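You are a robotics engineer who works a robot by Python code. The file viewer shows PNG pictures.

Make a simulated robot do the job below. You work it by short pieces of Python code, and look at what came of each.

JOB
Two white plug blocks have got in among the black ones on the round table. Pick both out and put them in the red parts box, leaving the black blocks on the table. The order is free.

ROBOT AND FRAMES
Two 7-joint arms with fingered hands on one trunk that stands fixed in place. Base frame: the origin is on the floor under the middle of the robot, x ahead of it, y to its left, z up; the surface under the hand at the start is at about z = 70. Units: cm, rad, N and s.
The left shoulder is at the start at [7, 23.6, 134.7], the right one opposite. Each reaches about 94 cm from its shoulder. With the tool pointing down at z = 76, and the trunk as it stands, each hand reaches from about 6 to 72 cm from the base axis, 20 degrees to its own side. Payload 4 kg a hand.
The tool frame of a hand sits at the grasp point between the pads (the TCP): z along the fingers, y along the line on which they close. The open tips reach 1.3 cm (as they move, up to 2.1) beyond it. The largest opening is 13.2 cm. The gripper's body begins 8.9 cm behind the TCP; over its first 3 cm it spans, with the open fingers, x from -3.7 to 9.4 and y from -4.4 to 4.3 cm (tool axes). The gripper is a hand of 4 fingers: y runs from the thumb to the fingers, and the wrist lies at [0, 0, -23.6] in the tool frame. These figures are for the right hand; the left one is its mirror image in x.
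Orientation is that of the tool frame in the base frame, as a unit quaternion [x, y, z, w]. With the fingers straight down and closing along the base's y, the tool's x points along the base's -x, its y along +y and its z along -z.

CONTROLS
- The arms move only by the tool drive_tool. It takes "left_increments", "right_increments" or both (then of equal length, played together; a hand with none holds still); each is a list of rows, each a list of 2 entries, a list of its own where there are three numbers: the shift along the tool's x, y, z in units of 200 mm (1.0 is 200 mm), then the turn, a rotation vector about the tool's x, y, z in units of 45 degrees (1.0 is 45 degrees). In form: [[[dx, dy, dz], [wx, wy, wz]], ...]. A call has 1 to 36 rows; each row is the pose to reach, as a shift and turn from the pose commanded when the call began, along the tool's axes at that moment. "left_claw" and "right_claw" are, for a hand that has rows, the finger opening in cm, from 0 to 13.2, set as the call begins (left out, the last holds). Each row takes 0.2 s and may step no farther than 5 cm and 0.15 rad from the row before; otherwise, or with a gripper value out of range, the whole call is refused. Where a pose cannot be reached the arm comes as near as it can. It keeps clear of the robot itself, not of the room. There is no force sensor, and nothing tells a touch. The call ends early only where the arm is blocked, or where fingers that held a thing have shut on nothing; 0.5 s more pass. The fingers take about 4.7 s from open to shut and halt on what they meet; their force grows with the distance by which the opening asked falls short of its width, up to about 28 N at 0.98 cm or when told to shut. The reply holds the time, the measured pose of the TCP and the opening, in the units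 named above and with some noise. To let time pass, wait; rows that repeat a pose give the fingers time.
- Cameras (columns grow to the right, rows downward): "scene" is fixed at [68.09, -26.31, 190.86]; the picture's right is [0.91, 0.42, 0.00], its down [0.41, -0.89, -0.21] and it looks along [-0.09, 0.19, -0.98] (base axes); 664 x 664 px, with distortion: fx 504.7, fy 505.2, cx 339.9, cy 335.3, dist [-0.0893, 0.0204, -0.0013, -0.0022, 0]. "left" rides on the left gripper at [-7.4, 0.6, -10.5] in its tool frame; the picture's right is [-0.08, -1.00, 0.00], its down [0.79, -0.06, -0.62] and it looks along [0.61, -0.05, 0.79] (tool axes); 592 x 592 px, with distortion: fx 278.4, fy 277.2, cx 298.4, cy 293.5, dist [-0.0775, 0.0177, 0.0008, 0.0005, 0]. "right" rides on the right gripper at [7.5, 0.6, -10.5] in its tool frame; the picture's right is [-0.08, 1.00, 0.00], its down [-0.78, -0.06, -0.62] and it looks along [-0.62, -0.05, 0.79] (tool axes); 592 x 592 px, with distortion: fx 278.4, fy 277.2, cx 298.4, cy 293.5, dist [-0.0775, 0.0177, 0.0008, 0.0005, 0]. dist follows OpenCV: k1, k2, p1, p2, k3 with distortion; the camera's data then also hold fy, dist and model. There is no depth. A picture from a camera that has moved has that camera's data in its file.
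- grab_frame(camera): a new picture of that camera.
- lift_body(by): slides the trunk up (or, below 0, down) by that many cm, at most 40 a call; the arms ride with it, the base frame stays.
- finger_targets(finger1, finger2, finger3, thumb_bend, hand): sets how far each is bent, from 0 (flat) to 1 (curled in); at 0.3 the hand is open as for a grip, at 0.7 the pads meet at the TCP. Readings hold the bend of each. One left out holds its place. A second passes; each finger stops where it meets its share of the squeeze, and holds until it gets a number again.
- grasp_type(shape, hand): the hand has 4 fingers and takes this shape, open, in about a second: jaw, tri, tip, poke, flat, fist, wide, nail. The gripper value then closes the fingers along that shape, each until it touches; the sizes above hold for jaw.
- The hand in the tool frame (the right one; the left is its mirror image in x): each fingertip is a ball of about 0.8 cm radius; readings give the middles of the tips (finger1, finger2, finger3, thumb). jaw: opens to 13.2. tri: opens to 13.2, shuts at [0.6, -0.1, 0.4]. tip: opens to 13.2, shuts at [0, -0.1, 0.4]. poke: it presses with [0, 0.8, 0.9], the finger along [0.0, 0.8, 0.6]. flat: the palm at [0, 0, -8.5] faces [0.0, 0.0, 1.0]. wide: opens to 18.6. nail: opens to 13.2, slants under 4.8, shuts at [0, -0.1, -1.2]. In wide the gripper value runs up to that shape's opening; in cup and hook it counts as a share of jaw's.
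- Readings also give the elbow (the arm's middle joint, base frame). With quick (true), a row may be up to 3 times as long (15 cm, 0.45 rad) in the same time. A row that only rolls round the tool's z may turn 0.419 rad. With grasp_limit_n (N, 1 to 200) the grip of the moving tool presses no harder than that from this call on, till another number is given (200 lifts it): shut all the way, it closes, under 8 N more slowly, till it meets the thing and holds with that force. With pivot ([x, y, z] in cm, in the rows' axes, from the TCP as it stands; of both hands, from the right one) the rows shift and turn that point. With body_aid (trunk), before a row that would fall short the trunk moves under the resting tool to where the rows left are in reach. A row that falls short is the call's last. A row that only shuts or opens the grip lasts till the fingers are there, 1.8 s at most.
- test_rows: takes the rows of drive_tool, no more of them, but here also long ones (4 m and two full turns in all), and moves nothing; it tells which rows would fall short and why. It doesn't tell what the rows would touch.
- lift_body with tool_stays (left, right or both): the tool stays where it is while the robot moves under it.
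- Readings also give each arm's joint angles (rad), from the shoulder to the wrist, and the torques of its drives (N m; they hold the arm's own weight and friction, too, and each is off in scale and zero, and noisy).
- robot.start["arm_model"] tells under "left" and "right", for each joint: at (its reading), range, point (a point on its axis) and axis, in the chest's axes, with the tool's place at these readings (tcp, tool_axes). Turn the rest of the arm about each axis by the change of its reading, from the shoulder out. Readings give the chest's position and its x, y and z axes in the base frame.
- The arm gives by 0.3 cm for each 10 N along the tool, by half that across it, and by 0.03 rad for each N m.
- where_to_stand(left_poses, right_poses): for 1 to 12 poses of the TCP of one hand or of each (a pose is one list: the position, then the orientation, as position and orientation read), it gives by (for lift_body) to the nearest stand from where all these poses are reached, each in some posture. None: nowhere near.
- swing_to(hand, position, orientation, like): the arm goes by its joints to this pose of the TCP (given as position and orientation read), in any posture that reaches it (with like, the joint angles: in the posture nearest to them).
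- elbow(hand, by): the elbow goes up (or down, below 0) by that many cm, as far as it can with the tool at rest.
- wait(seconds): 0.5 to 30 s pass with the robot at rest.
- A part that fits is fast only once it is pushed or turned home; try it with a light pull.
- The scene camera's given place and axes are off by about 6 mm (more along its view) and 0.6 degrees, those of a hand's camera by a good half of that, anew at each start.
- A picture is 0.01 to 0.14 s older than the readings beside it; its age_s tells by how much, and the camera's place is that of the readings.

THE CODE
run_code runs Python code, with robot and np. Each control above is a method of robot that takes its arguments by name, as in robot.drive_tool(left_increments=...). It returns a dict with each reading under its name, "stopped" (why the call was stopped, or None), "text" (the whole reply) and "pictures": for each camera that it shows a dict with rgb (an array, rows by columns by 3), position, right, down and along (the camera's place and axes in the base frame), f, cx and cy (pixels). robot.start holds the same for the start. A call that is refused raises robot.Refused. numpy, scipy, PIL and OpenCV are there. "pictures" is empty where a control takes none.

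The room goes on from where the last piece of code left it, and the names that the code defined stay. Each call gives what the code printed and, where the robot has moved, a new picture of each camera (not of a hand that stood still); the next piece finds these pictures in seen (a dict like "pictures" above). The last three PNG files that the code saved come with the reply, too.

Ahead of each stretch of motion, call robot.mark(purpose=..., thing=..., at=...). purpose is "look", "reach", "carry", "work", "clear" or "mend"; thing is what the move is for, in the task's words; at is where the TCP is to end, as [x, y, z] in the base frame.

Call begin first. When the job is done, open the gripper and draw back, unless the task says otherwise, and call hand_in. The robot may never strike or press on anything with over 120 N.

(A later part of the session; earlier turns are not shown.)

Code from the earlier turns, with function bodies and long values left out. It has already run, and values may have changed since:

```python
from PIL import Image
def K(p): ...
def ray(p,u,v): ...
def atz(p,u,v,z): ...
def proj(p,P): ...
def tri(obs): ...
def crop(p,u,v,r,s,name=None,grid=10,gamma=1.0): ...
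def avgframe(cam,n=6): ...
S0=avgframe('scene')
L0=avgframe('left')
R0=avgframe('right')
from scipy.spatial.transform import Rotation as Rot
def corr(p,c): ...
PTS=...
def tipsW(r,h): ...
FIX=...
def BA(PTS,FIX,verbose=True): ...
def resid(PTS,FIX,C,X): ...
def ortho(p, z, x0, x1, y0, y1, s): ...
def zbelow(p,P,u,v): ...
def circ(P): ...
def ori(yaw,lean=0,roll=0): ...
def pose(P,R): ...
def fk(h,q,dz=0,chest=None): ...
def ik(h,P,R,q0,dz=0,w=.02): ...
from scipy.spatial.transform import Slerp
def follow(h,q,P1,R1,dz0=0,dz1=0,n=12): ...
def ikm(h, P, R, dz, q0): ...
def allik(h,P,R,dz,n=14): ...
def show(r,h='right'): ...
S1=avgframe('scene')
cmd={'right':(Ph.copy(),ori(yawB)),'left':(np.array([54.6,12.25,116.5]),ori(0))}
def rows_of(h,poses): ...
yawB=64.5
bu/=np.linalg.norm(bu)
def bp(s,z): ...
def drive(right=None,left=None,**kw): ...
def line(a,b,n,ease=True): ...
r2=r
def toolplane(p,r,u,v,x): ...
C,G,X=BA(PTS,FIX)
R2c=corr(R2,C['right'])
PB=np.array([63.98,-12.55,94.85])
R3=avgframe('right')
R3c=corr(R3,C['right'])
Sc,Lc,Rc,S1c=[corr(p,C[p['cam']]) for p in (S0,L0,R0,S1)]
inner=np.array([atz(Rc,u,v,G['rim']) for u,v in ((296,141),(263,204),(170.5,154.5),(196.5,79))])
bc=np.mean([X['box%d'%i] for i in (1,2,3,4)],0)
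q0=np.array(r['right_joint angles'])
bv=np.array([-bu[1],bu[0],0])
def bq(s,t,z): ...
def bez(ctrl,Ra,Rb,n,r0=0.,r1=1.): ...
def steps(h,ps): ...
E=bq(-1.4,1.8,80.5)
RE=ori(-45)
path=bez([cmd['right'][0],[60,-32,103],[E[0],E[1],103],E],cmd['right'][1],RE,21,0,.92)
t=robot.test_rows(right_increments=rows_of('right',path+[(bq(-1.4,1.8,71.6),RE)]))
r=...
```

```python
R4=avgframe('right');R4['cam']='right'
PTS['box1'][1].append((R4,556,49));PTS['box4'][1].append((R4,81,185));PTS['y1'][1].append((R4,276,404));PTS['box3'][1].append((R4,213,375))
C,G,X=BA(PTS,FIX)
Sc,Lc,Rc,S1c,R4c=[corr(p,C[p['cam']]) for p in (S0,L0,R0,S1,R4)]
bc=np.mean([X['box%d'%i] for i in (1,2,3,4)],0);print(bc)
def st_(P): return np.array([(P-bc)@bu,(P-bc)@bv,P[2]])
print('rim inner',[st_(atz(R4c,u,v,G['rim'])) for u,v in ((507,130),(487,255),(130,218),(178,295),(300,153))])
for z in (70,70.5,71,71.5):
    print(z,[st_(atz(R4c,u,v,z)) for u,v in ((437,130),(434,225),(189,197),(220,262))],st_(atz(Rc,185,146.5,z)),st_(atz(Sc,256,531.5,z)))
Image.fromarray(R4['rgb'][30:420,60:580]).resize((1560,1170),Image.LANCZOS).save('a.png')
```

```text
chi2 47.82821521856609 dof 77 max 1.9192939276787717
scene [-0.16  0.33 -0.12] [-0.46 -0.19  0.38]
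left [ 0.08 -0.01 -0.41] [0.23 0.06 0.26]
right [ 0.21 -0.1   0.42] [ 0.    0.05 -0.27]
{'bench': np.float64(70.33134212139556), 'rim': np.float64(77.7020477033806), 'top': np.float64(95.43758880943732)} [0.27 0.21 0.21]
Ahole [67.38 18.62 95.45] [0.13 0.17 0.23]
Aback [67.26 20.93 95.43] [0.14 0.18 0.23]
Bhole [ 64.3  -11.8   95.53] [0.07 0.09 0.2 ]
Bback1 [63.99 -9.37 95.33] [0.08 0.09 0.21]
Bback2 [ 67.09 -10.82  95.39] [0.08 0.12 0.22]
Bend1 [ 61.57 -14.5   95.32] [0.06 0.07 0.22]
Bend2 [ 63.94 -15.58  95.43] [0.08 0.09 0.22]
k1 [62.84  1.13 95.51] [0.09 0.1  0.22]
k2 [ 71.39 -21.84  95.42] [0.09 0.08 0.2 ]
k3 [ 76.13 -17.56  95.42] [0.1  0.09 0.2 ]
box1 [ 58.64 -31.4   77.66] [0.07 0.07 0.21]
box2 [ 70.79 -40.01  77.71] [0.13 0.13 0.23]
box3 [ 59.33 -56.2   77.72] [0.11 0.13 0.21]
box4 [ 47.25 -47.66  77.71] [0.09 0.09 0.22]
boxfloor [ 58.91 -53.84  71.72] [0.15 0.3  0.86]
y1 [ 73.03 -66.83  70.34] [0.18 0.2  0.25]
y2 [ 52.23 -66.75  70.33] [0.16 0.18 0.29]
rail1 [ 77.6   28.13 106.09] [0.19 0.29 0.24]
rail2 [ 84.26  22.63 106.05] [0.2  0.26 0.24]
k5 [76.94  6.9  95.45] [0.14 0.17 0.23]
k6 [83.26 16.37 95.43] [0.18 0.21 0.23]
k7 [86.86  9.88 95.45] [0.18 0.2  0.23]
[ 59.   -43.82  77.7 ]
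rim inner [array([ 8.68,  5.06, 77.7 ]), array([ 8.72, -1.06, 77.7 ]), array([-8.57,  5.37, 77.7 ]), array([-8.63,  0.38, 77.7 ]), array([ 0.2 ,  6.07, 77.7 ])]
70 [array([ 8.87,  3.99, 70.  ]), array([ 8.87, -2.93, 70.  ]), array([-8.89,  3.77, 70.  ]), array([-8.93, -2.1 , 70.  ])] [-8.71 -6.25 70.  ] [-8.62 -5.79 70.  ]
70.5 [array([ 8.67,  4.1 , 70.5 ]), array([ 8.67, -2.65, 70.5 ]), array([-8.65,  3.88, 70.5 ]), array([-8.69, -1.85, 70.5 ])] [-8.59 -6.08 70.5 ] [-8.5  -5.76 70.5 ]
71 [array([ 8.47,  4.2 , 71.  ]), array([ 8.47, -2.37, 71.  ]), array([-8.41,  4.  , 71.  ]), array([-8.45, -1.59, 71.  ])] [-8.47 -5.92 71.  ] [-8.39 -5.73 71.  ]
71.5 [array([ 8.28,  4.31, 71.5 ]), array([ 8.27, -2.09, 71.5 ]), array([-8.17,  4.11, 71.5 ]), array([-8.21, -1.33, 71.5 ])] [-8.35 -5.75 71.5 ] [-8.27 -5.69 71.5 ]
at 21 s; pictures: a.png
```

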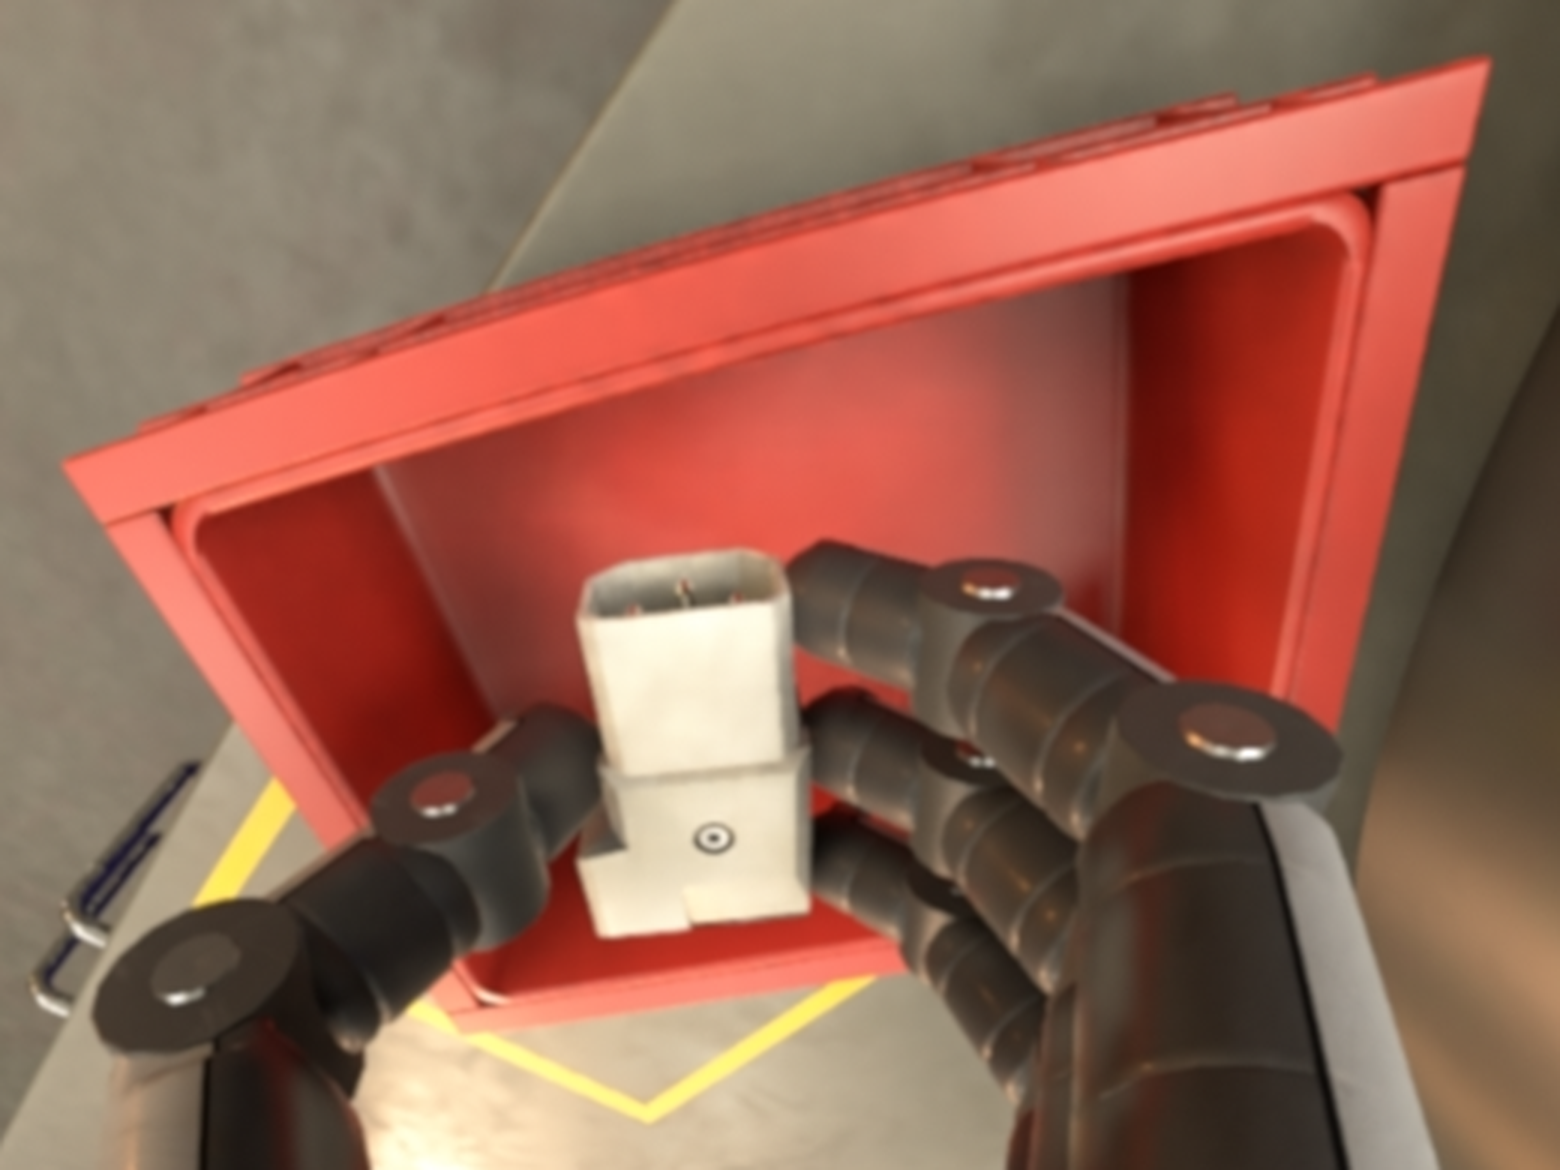

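```python
E=bq(-1.15,1.85,72.15)
robot.mark(purpose='carry',thing='near white plug block',at=E.tolist())
r=drive(right=line(cmd['right'],(E,RE),8));show(r);print(st_(np.array(r['right_position'])),r['right_joint torques'])
if not r['stopped'] and np.linalg.norm(E-r['right_position'])<.6:
    robot.mark(purpose='clear',thing='near white plug block',at=E.tolist())
    r=drive(right=[cmd['right']],right_claw=4.3);show(r)
```

```text
stopped None t 22.7
  position [56.81, -43.45, 72.17]
  orientation [0.383, 0.924, 0.001, 0.001]
  width 2.67
  shape jaw
  bend [0.64, 0.62, 0.63, 0.61]
  fingertips [[2.32, 1.91, 0.44], [-0.04, 2.07, 0.53], [-2.31, 2.0, 0.49], [-0.02, -2.41, 0.39]]
  joint angles [1.164, 0.613, -2.047, 0.757, -0.813, 0.229, 1.108]
  elbow [34.04, -41.22, 121.56]
  chest [0.52, -0.13, 134.74]
[-0.96  2.01 72.17] [22.68, 0.26, 5.07, -6.29, -0.03, -0.08, 0.02]
stopped None t 24.0
  position [56.79, -43.45, 72.15]
  orientation [0.382, 0.924, 0.002, 0.002]
  width 4.25
  shape jaw
  bend [0.57, 0.57, 0.57, 0.57]
  fingertips [[2.34, 2.86, 0.48], [0.01, 2.92, 0.51], [-2.32, 2.89, 0.54], [-0.01, -3.01, 0.44]]
  joint angles [1.162, 0.613, -2.047, 0.757, -0.812, 0.229, 1.108]
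  elbow [34.04, -41.22, 121.56]
  chest [0.53, -0.14, 134.74]
at 24 s; pictures: scene, right
```

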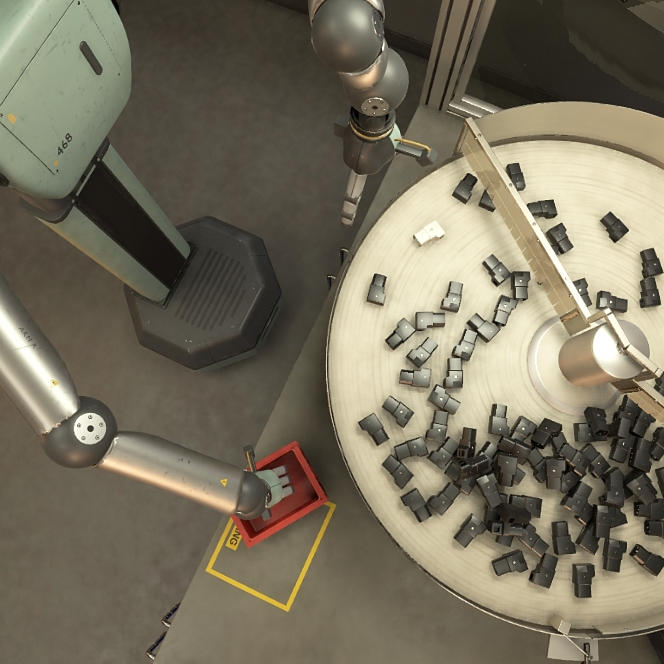

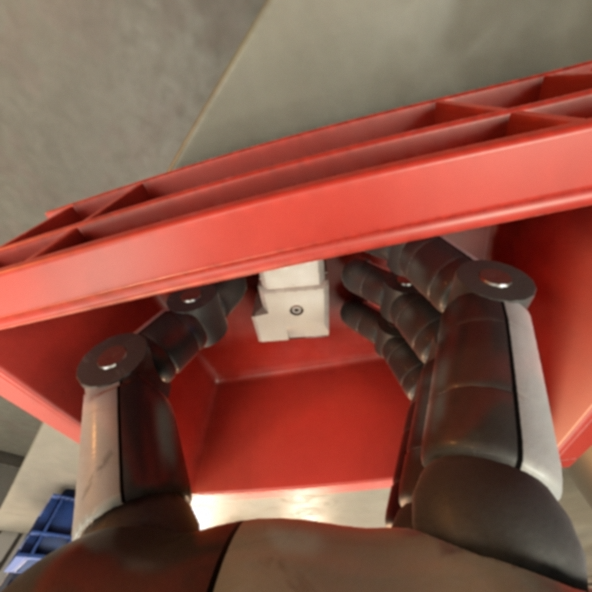

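```python
yawA=58;RA=ori(yawA,24);uA=np.array([np.cos(np.radians(yawA)),np.sin(np.radians(yawA)),0])
pinch=X['Ahole']-.8*uA;pinch[2]=94.5
PA=pinch-RA.apply([0,0,.45]);HA=PA+[-.5,-.8,6.5];print(PA)
up=line(cmd['right'],(E+[0,0,9],RE),6)
path=bez([up[-1][0],[E[0],E[1],108],[58,-25,107],[63,0,104],HA],RE,RA,29,0.03,.9)
lp=line(cmd['left'],(np.array([55,30,117.]),ori(0)),20);lp+=[lp[-1]]*9
print(max(np.linalg.norm(a[0]-b[0]) for a,b in zip(path,path[1:])),max((a[1].inv()*b[1]).magnitude() for a,b in zip(path,path[1:])))
print([(round(P[2]),round(np.linalg.norm(P[:2]-[105,5.6])-50.3)) for P,R in path])
print('post',atz(Sc,420,106,70.3))
t=robot.test_rows(right_increments=rows_of('right',up+path+[(PA,RA)]),left_increments=rows_of('left',[cmd['left']]*6+lp+[lp[-1]]));print(t['text'])
if 'short' not in t['text']:
    robot.mark(purpose='clear',thing='red parts box',at=up[-1][0].tolist())
    r=drive(right=up)
    robot.mark(purpose='reach',thing='far white plug block',at=PA.tolist())
    r=drive(right=path,left=lp,right_claw=4.8);show(r);print(r['left_position'])
```

```text
[66.86 17.78 94.91]
3.9393320348092216 0.10887372703865322
[(81, 19), (82, 19), (83, 19), (85, 18), (87, 18), (90, 18), (92, 17), (95, 16), (98, 15), (100, 13), (102, 11), (103, 8), (104, 6), (105, 3), (105, 1), (105, -2), (105, -4), (104, -5), (104, -7), (104, -8), (103, -9), (103, -10), (103, -10), (102, -10), (102, -10), (102, -10), (102, -10), (101, -10), (101, -10)]
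post [50.95 63.22 70.3 ]
every row is in reach
left fingertips at the last pose, as now bent (base frame): [[57.2, 37.4, 116.6], [54.9, 37.4, 116.6], [52.6, 37.4, 116.6], [54.9, 22.4, 116.7]]
right fingertips at the last pose, as now bent (base frame): [[63.4, 17.7, 93.5], [64.5, 19.5, 94.5], [65.6, 21.3, 95.4], [69.6, 16.3, 94.5]]
stopped None t 32.3
  position [66.35, 16.94, 101.46]
  orientation [-0.476, 0.855, 0.101, 0.18]
  width 4.71
  shape jaw
  bend [0.55, 0.56, 0.55, 0.56]
  fingertips [[2.29, 3.29, 0.5], [0.04, 3.23, 0.51], [-2.33, 3.19, 0.57], [0.04, -3.31, 0.43]]
  joint angles [1.66, -0.162, -1.965, 0.925, -0.86, 0.246, 0.218]
  elbow [40.87, -15.09, 136.19]
  chest [0.47, 0.22, 134.7]
[54.81, 29.79, 117.06]
at 32 s; pictures: scene, right, left
```

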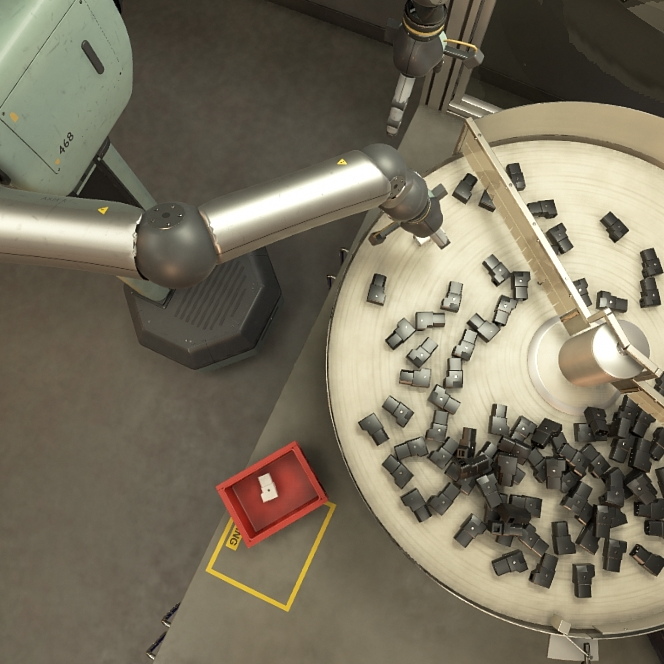

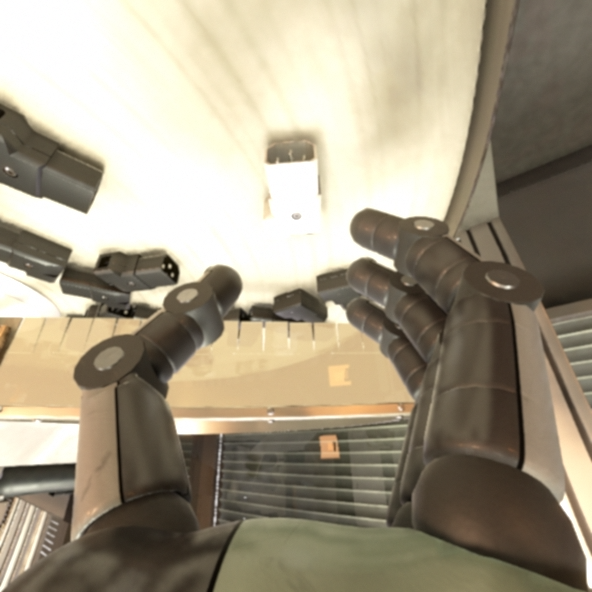

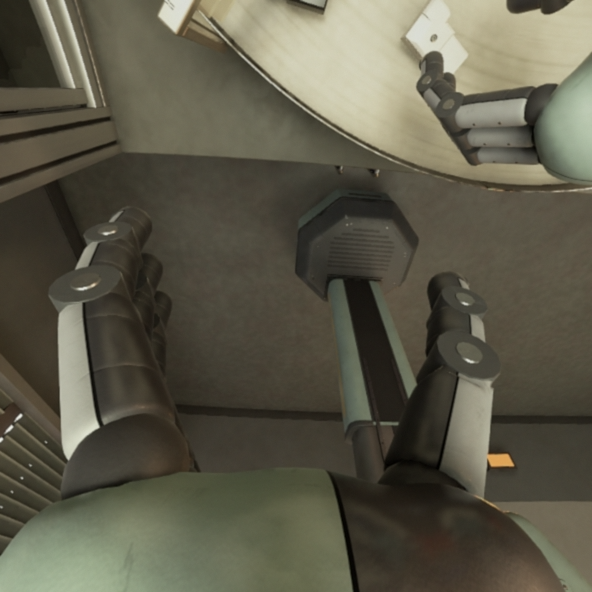

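```python
R5=avgframe('right');R5['cam']='right';L5=avgframe('left');L5['cam']='left';r5=r
Image.fromarray(np.hstack([crop(R5,294,190,60,6,gamma=2.5),crop(L5,440,45,45,8,gamma=1.5)])).save('a.png')
print(proj(corr(R5,C['right']),X['Ahole']),proj(corr(L5,C['left']),X['Ahole']),proj(corr(R5,C['right']),X['k5']))
PTS['Ahole'][1].extend([(R5,296,216),(L5,433.5,37.5)]);PTS['k5'][1].append((R5,10.5,171.5))
C,G,X=BA(PTS,FIX)
R5c=corr(R5,C['right']);L5c=corr(L5,C['left'])
Image.fromarray(np.hstack([(255*(ortho(p,X['Ahole'][2],61,72,12,23,60)/255.)**2).astype(np.uint8) for p in (R5c,L5c)])).save('b.png')
Pk=atz(R5c,291,162,X['Ahole'][2]-.1);print(Pk,zbelow(R5c,Pk,291,141))
```

```text
[[296.52 214.01]] [[431.33  37.88]] [[ 10.2  170.84]]
chi2 51.80457345261591 dof 83 max 1.9679321206716542
scene [-0.13  0.3  -0.18] [-0.46 -0.21  0.4 ]
left [ 0.06 -0.01 -0.46] [0.21 0.1  0.36]
right [ 0.2  -0.03  0.31] [-0.01  0.05 -0.25]
{'bench': np.float64(70.47426870158193), 'rim': np.float64(77.83856394654237), 'top': np.float64(95.5905620424592)} [0.25 0.18 0.16]
Ahole [67.39 18.52 95.7 ] [0.08 0.09 0.15]
Aback [67.27 20.87 95.59] [0.1  0.12 0.19]
Bhole [ 64.31 -11.81  95.65] [0.07 0.07 0.17]
Bback1 [63.99 -9.37 95.46] [0.07 0.08 0.18]
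Bback2 [ 67.08 -10.81  95.53] [0.08 0.1  0.18]
Bend1 [ 61.57 -14.51  95.43] [0.06 0.06 0.2 ]
Bend2 [ 63.94 -15.58  95.54] [0.07 0.08 0.19]
k1 [62.85  1.13 95.65] [0.08 0.08 0.18]
k2 [ 71.37 -21.86  95.57] [0.08 0.06 0.16]
k3 [ 76.12 -17.59  95.57] [0.1  0.07 0.16]
box1 [ 58.63 -31.4   77.79] [0.06 0.07 0.18]
box2 [ 70.78 -40.01  77.85] [0.12 0.12 0.2 ]
box3 [ 59.3  -56.2   77.86] [0.09 0.13 0.18]
box4 [ 47.24 -47.65  77.85] [0.07 0.09 0.19]
boxfloor [ 58.89 -53.83  71.89] [0.13 0.29 0.85]
y1 [ 73.   -66.82  70.48] [0.15 0.19 0.23]
y2 [ 52.21 -66.74  70.47] [0.13 0.18 0.26]
rail1 [ 77.6   28.06 106.25] [0.16 0.25 0.21]
rail2 [ 84.25  22.57 106.21] [0.17 0.22 0.2 ]
k5 [76.92  6.86 95.59] [0.11 0.07 0.17]
k6 [83.25 16.32 95.59] [0.16 0.17 0.19]
k7 [86.84  9.83 95.6 ] [0.16 0.16 0.19]
[65.42 15.43 95.6 ] [65.4  15.45 93.84]
at 32 s; pictures: a.png, b.png
```

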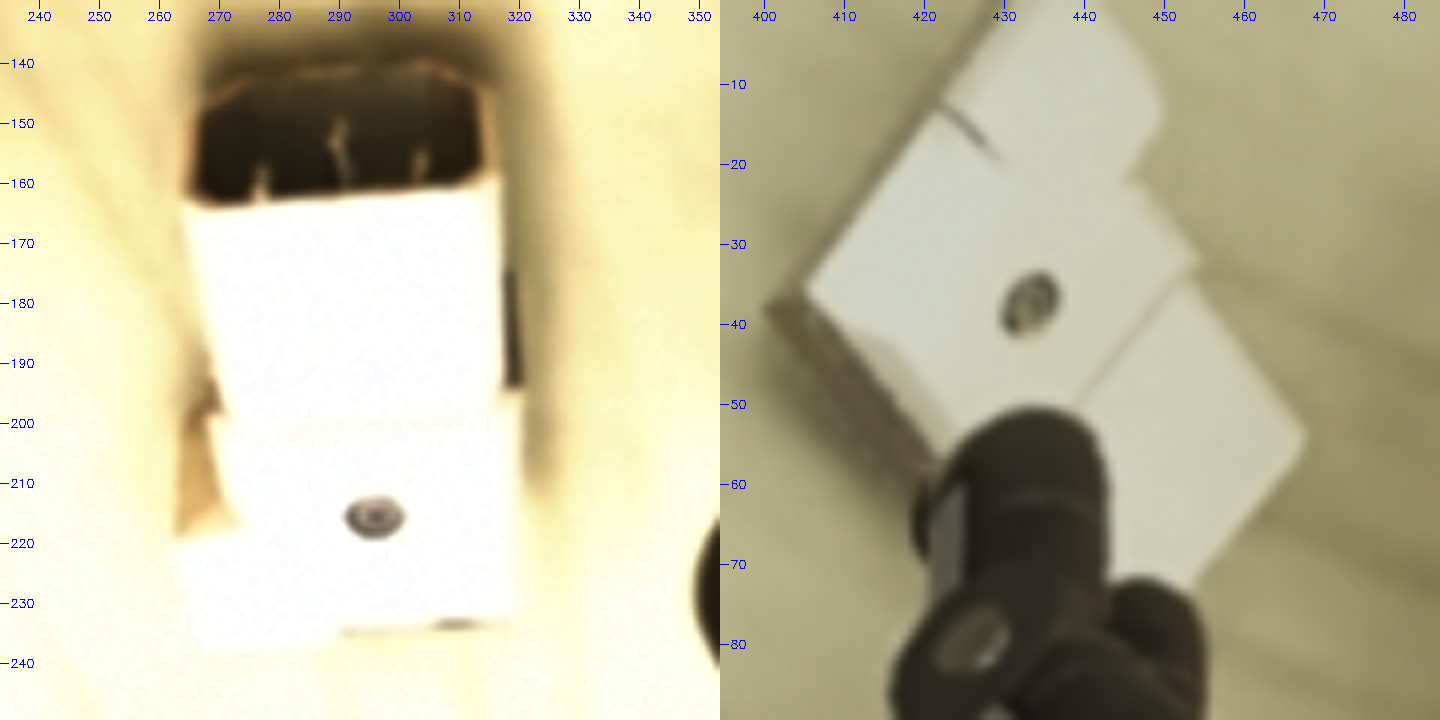

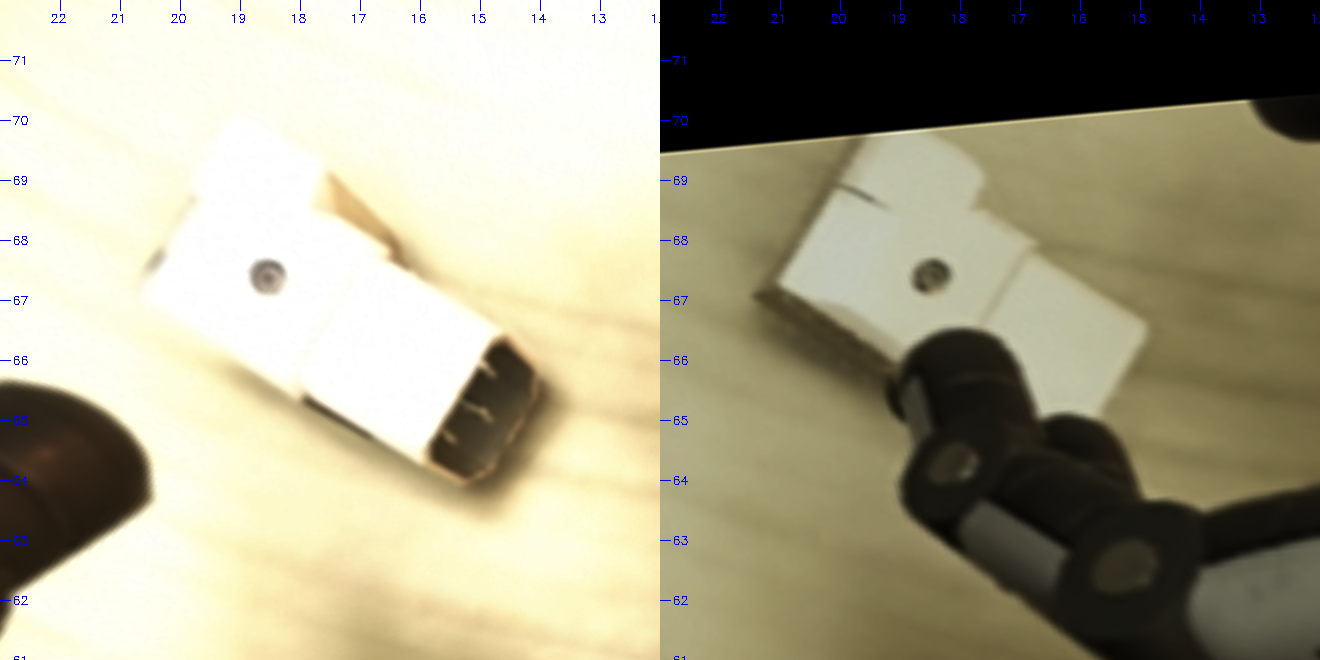

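```python
pinch=X['Ahole']-.8*uA;pinch[2]=94.6
PA=pinch-RA.apply([0,0,.48])
robot.mark(purpose='reach',thing='far white plug block',at=PA.tolist())
r=robot.finger_targets(hand='right',finger1=1.0);show(r)
R6=avgframe('right',2);L6=avgframe('left',2)
Image.fromarray(np.hstack([R6['rgb'],crop(L6,490,100,74,4,grid=0)])).save('a.png')
print(PA+RA.apply(r['right_fingertips']))
```

```text
stopped None t 33.6
  position [66.35, 16.97, 101.46]
  orientation [-0.476, 0.855, 0.1, 0.179]
  width 3.38
  shape fingers
  bend [0.71, 0.56, 0.55, 0.56]
  fingertips [[2.35, 0.94, -0.15], [0.04, 3.23, 0.51], [-2.33, 3.19, 0.57], [0.04, -3.31, 0.43]]
  joint angles [1.66, -0.162, -1.965, 0.923, -0.86, 0.246, 0.218]
  elbow [40.87, -15.09, 136.19]
  chest [0.47, 0.24, 134.7]
[[64.9  16.3  94.22]
 [64.22 19.54 94.56]
 [65.41 21.37 95.47]
 [69.75 16.04 94.63]]
at 34 s; pictures: scene, right, a.png
```

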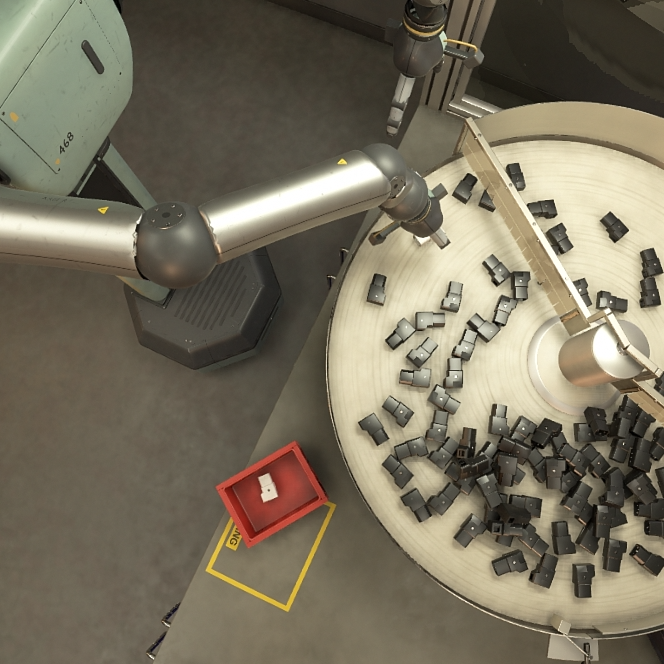

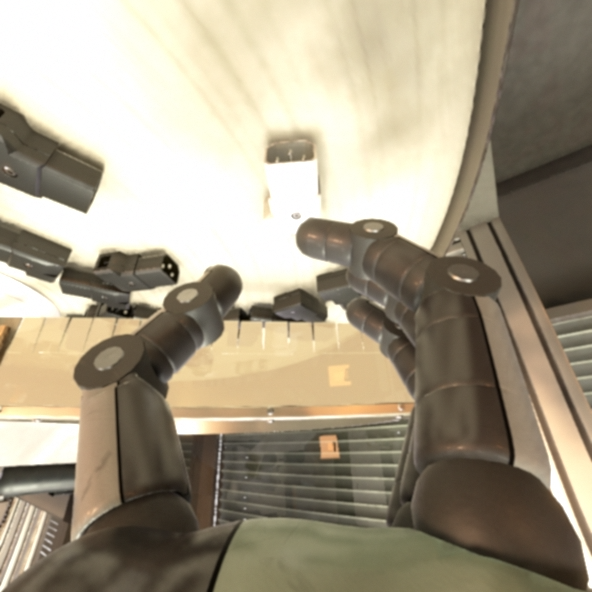

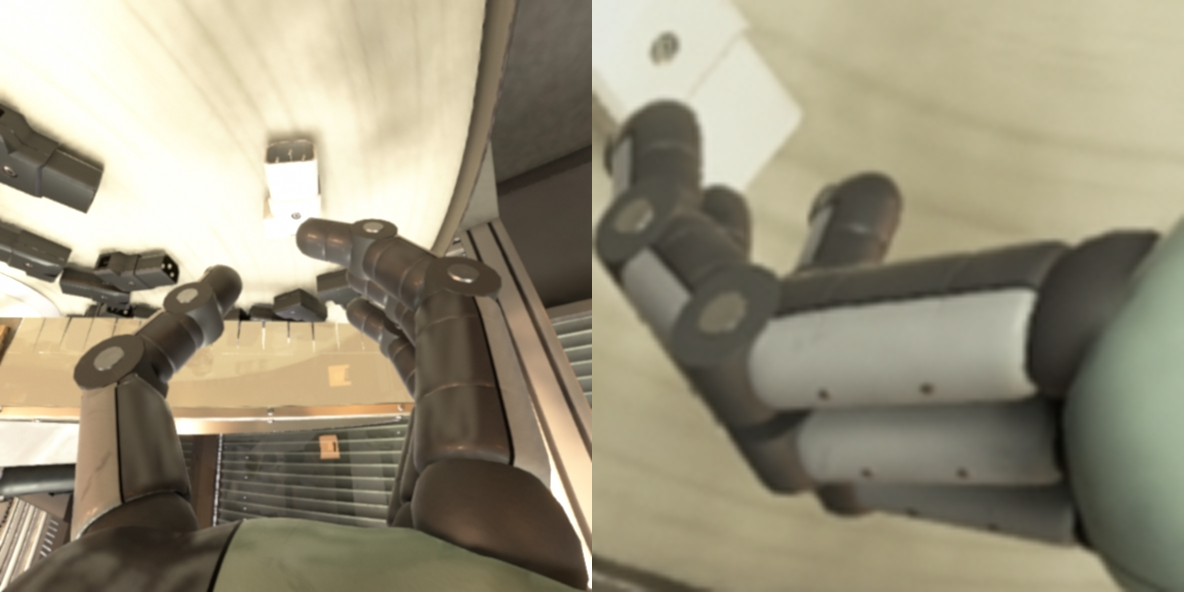

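```python
r=robot.wait(seconds=2);show(r)
print(PA+RA.apply(r['right_fingertips']))
R6=avgframe('right',2);L6=avgframe('left',2)
Image.fromarray(np.hstack([R6['rgb'],crop(L6,490,100,74,4,grid=0)])).save('a.png')
```

```text
stopped None t 35.6
  position [66.35, 16.97, 101.46]
  orientation [-0.476, 0.855, 0.1, 0.179]
  width 2.5
  shape fingers
  bend [0.92, 0.56, 0.55, 0.56]
  fingertips [[2.33, -2.23, -2.66], [0.04, 3.23, 0.51], [-2.33, 3.19, 0.57], [0.04, -3.31, 0.43]]
  joint angles [1.66, -0.162, -1.965, 0.923, -0.86, 0.246, 0.218]
  elbow [40.87, -15.09, 136.19]
  chest [0.47, 0.24, 134.7]
[[67.05 13.77 96.52]
 [64.22 19.54 94.56]
 [65.41 21.37 95.47]
 [69.75 16.04 94.63]]
at 36 s; pictures: scene, right, a.png
```

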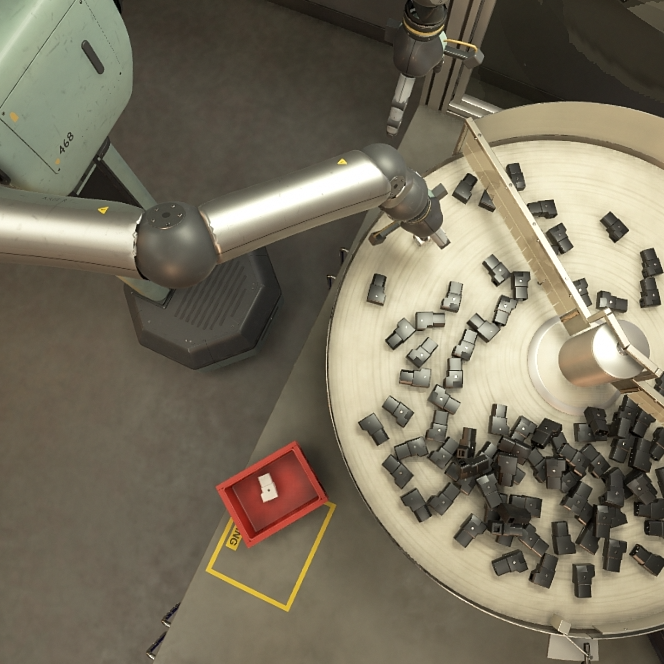

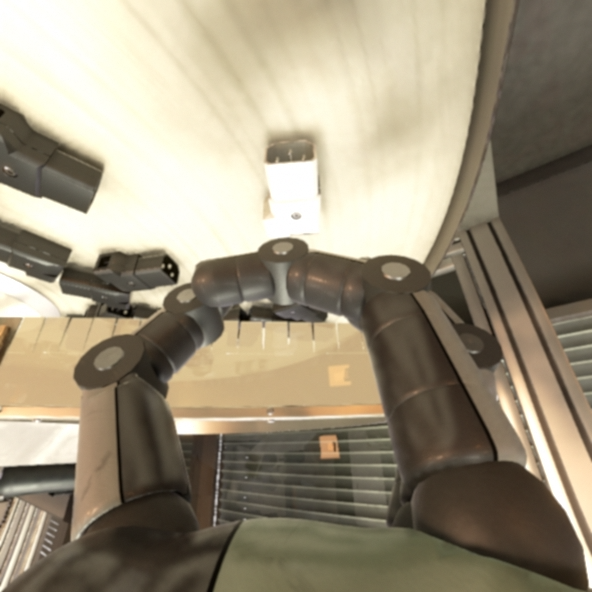

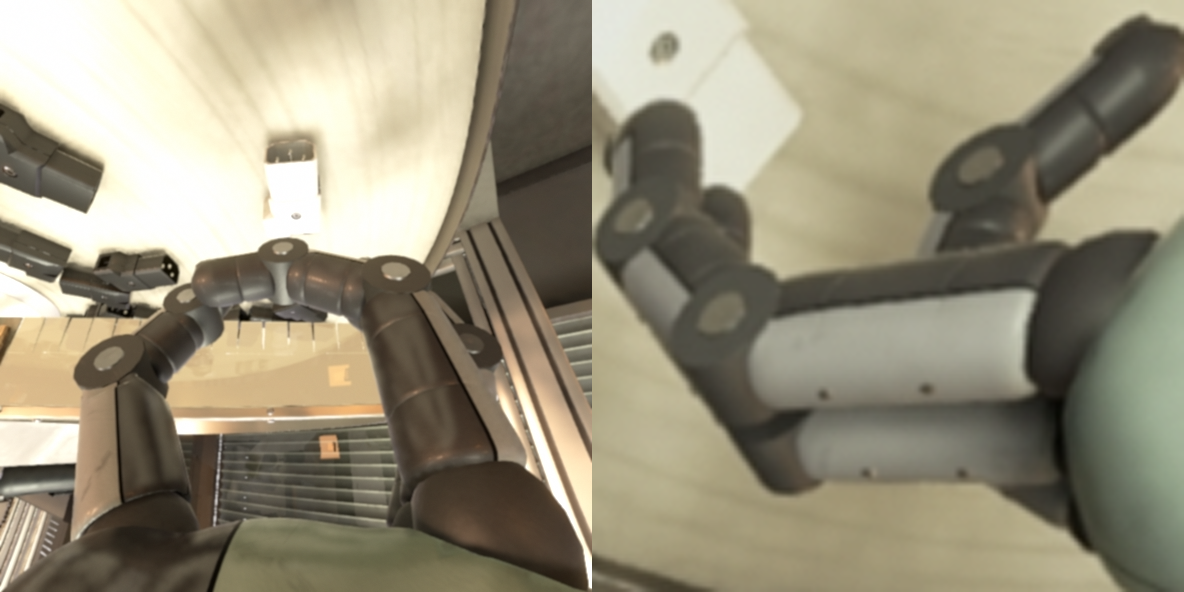

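```python
robot.mark(purpose='reach',thing='far white plug block',at=PA.tolist())
r=drive(right=line(cmd['right'],(PA+[0,0,1.3],RA),6));show(r)
if r['right_shape']=='fingers' and r['right_bend'][0]>.9:
    r=drive(right=line(cmd['right'],(PA,RA),3));show(r)
print(tipsW(r,'right'),r['right_joint torques'])
R6=avgframe('right',3);L6=avgframe('left',3)
Image.fromarray(np.hstack([crop(R6,296,296,148,3,grid=0),crop(L6,450,70,74,6,grid=0)])).save('a.png')
```

```text
stopped None t 37.3
  position [66.74, 17.71, 96.19]
  orientation [-0.476, 0.855, 0.1, 0.179]
  width 3.69
  shape fingers
  bend [0.99, 0.56, 0.55, 0.56]
  fingertips [[2.24, -2.28, -4.26], [0.04, 3.23, 0.51], [-2.33, 3.19, 0.57], [0.04, -3.31, 0.43]]
  joint angles [1.557, -0.23, -2.019, 0.784, -0.805, 0.251, 0.171]
  elbow [40.41, -12.72, 132.92]
  chest [0.47, 0.26, 134.7]
stopped None t 38.2
  position [66.85, 17.72, 94.89]
  orientation [-0.476, 0.855, 0.1, 0.179]
  width 3.91
  shape fingers
  bend [1.0, 0.56, 0.55, 0.56]
  fingertips [[2.31, -2.19, -4.42], [0.04, 3.23, 0.51], [-2.33, 3.19, 0.57], [0.04, -3.31, 0.43]]
  joint angles [1.531, -0.239, -2.032, 0.757, -0.791, 0.251, 0.159]
  elbow [39.73, -12.55, 131.61]
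  chest [0.48, 0.25, 134.7]
[[66.66 13.26 98.01]
 [64.19 19.56 94.41]
 [65.38 21.41 95.31]
 [69.74 16.09 94.48]] [27.38, -3.16, 7.5, -6.26, 1.15, -0.35, 0.03]
at 38 s; pictures: scene, right, a.png
```

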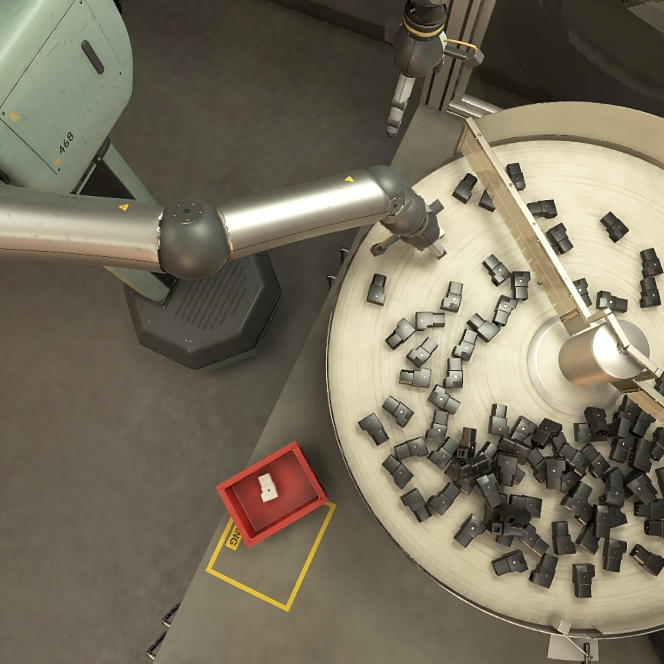

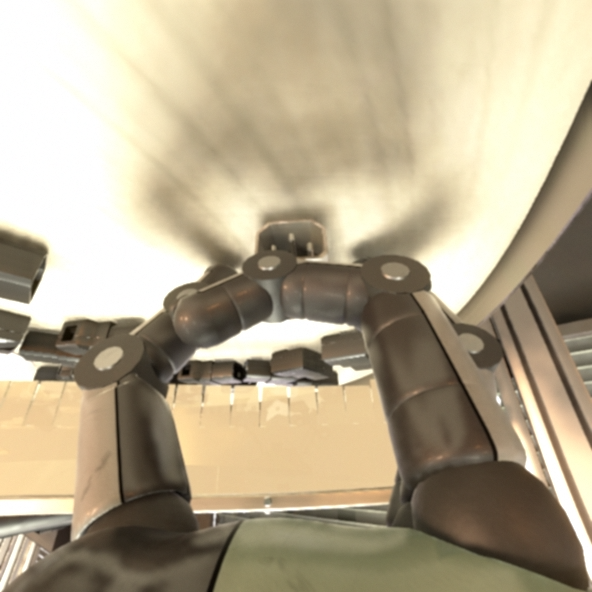

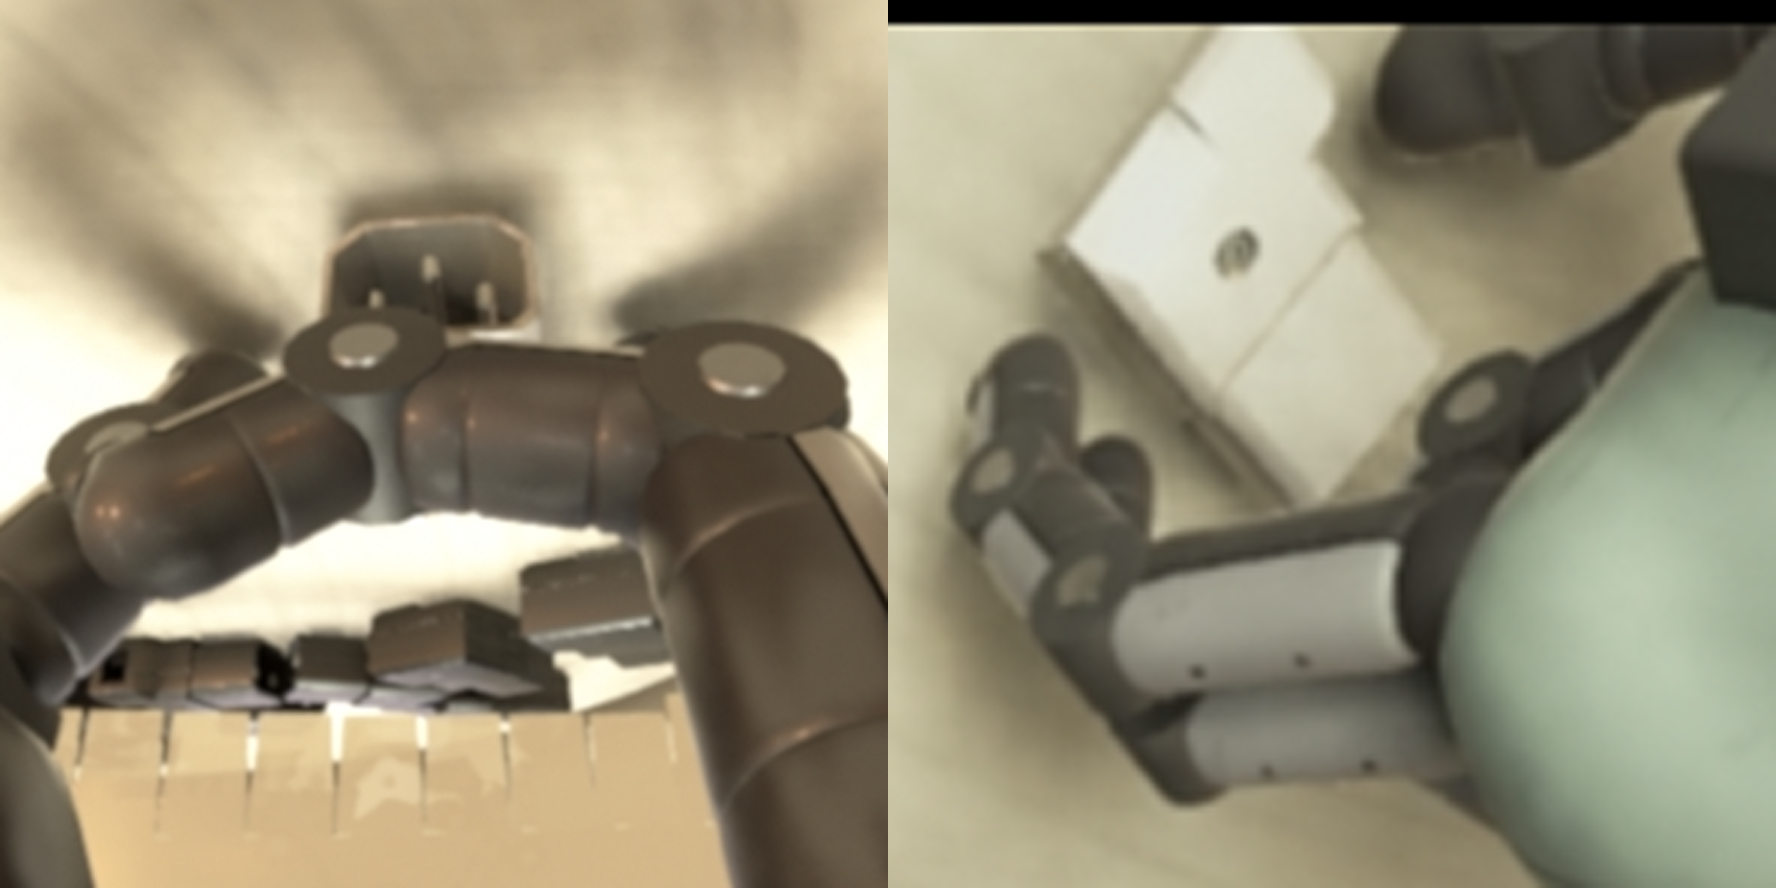

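```python
r=robot.finger_targets(hand='right',finger2=.7,thumb_bend=.7,finger3=.61);show(r)
ft=np.array(r['right_fingertips']);gap=ft[1,1]-ft[3,1];print('gap',gap)
if 3.9<gap<4.6:
    robot.mark(purpose='carry',thing='far white plug block',at=bq(2.5,-2,72.3).tolist())
    r=drive(right=line(cmd['right'],(PA+[-.4,-.6,5],RA),7));show(r)
R6=avgframe('right',3);L6=avgframe('left',3)
Image.fromarray(np.hstack([crop(R6,296,296,148,3,grid=0),crop(L6,450,70,74,6,grid=0)])).save('a.png')
S2=avgframe('scene');S2c=corr(S2,C['scene'])
Image.fromarray(ortho(S2c,72.7,45,73,-58,-30,32)).save('b.png')
```

```text
stopped None t 39.5
  position [66.9, 17.71, 94.94]
  orientation [-0.476, 0.855, 0.101, 0.179]
  width 4.02
  shape fingers
  bend [1.0, 0.58, 0.6, 0.67]
  fingertips [[2.31, -2.19, -4.42], [-0.01, 2.68, 0.72], [-2.35, 2.48, 0.65], [0.08, -1.92, 0.61]]
  joint angles [1.532, -0.239, -2.03, 0.759, -0.791, 0.25, 0.161]
  elbow [40.26, -12.55, 132.01]
  chest [0.46, 0.24, 134.7]
gap 4.6
at 39 s; pictures: scene, a.png, b.png
```

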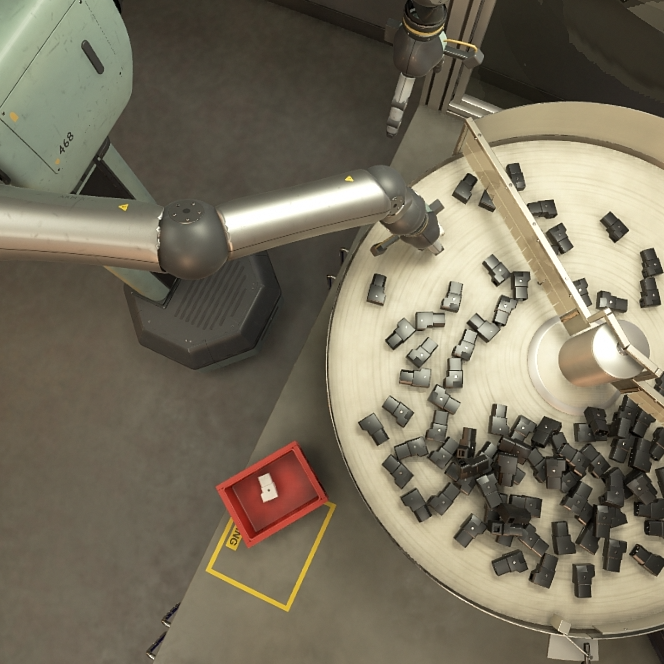

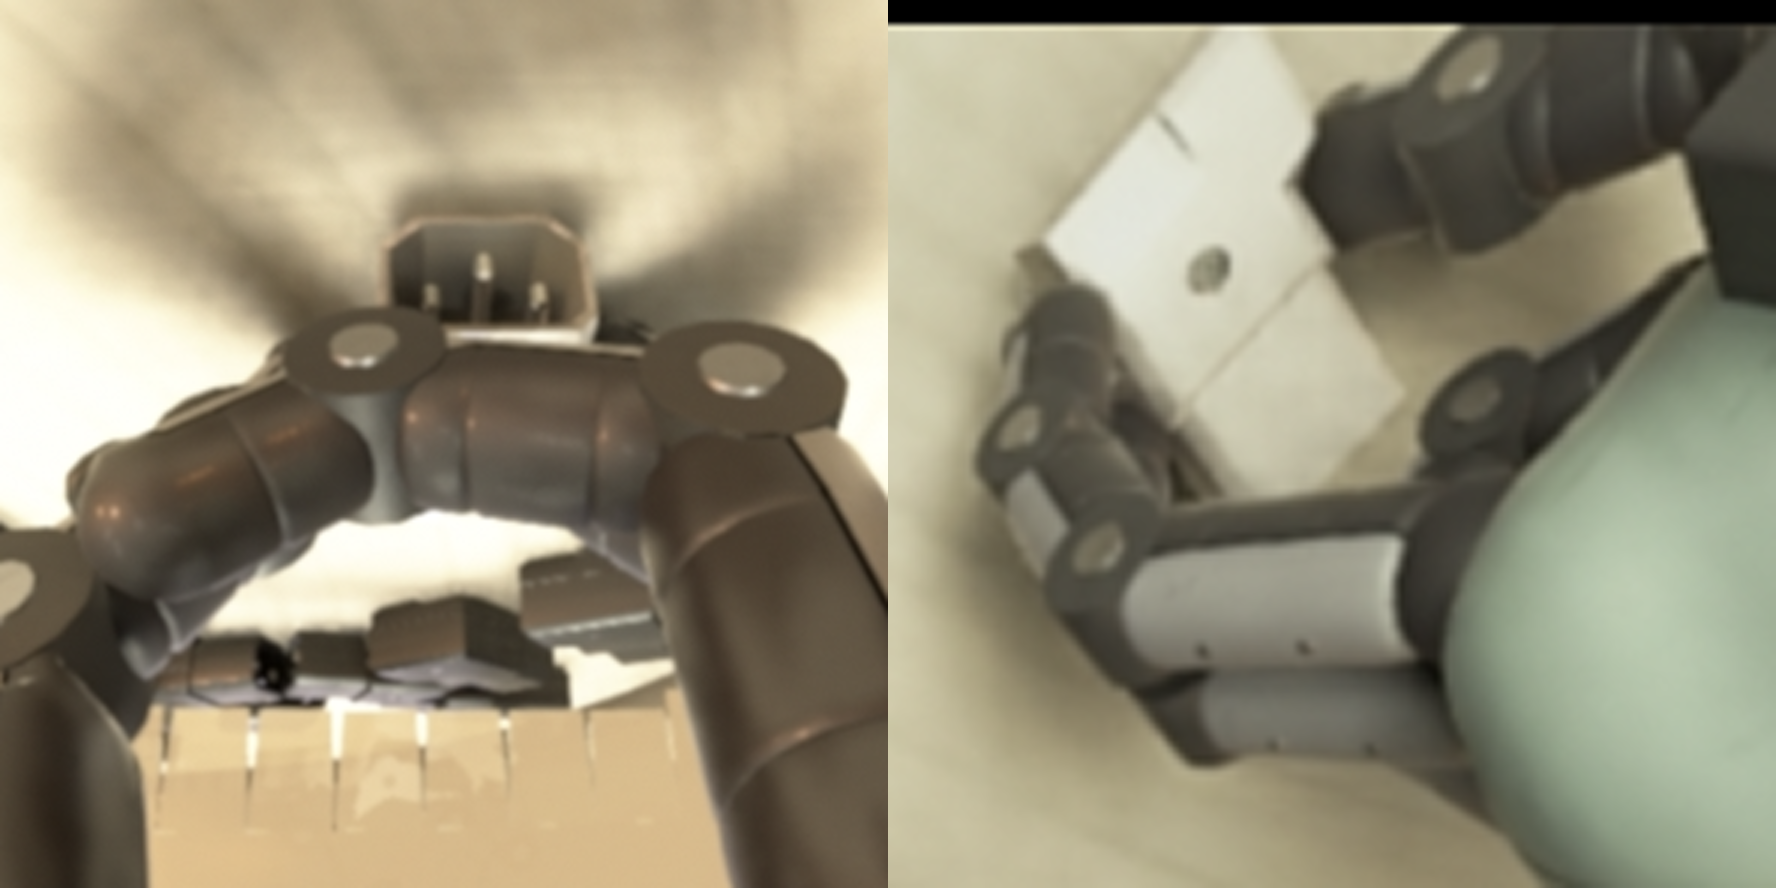

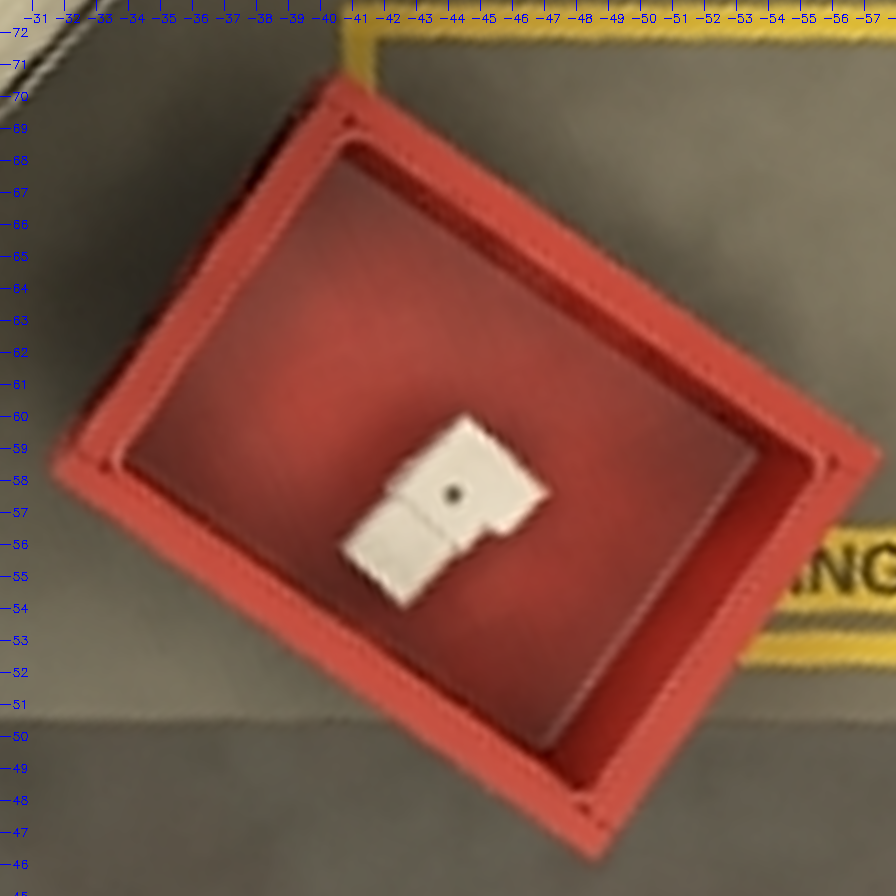

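```python
robot.mark(purpose='carry',thing='far white plug block',at=bq(2.5,-2,72.3).tolist())
r=drive(right=line(cmd['right'],(PA+[-.4,-.6,5],RA),8));show(r)
R6=avgframe('right',3);L6=avgframe('left',3)
Image.fromarray(np.hstack([crop(R6,296,296,148,3,grid=0),crop(L6,450,70,74,6,grid=0)])).save('a.png')
```

```text
stopped None t 41.5
  position [66.41, 17.1, 99.97]
  orientation [-0.476, 0.855, 0.1, 0.179]
  width 3.98
  shape fingers
  bend [1.0, 0.56, 0.58, 0.7]
  fingertips [[2.31, -2.19, -4.42], [-0.08, 2.99, 0.92], [-2.27, 2.7, 0.64], [0.04, -1.32, 0.49]]
  joint angles [1.651, -0.175, -2.004, 0.918, -0.826, 0.255, 0.237]
  elbow [40.57, -14.58, 135.62]
  chest [0.61, 0.17, 134.4]
at 41 s; pictures: scene, right, a.png
```

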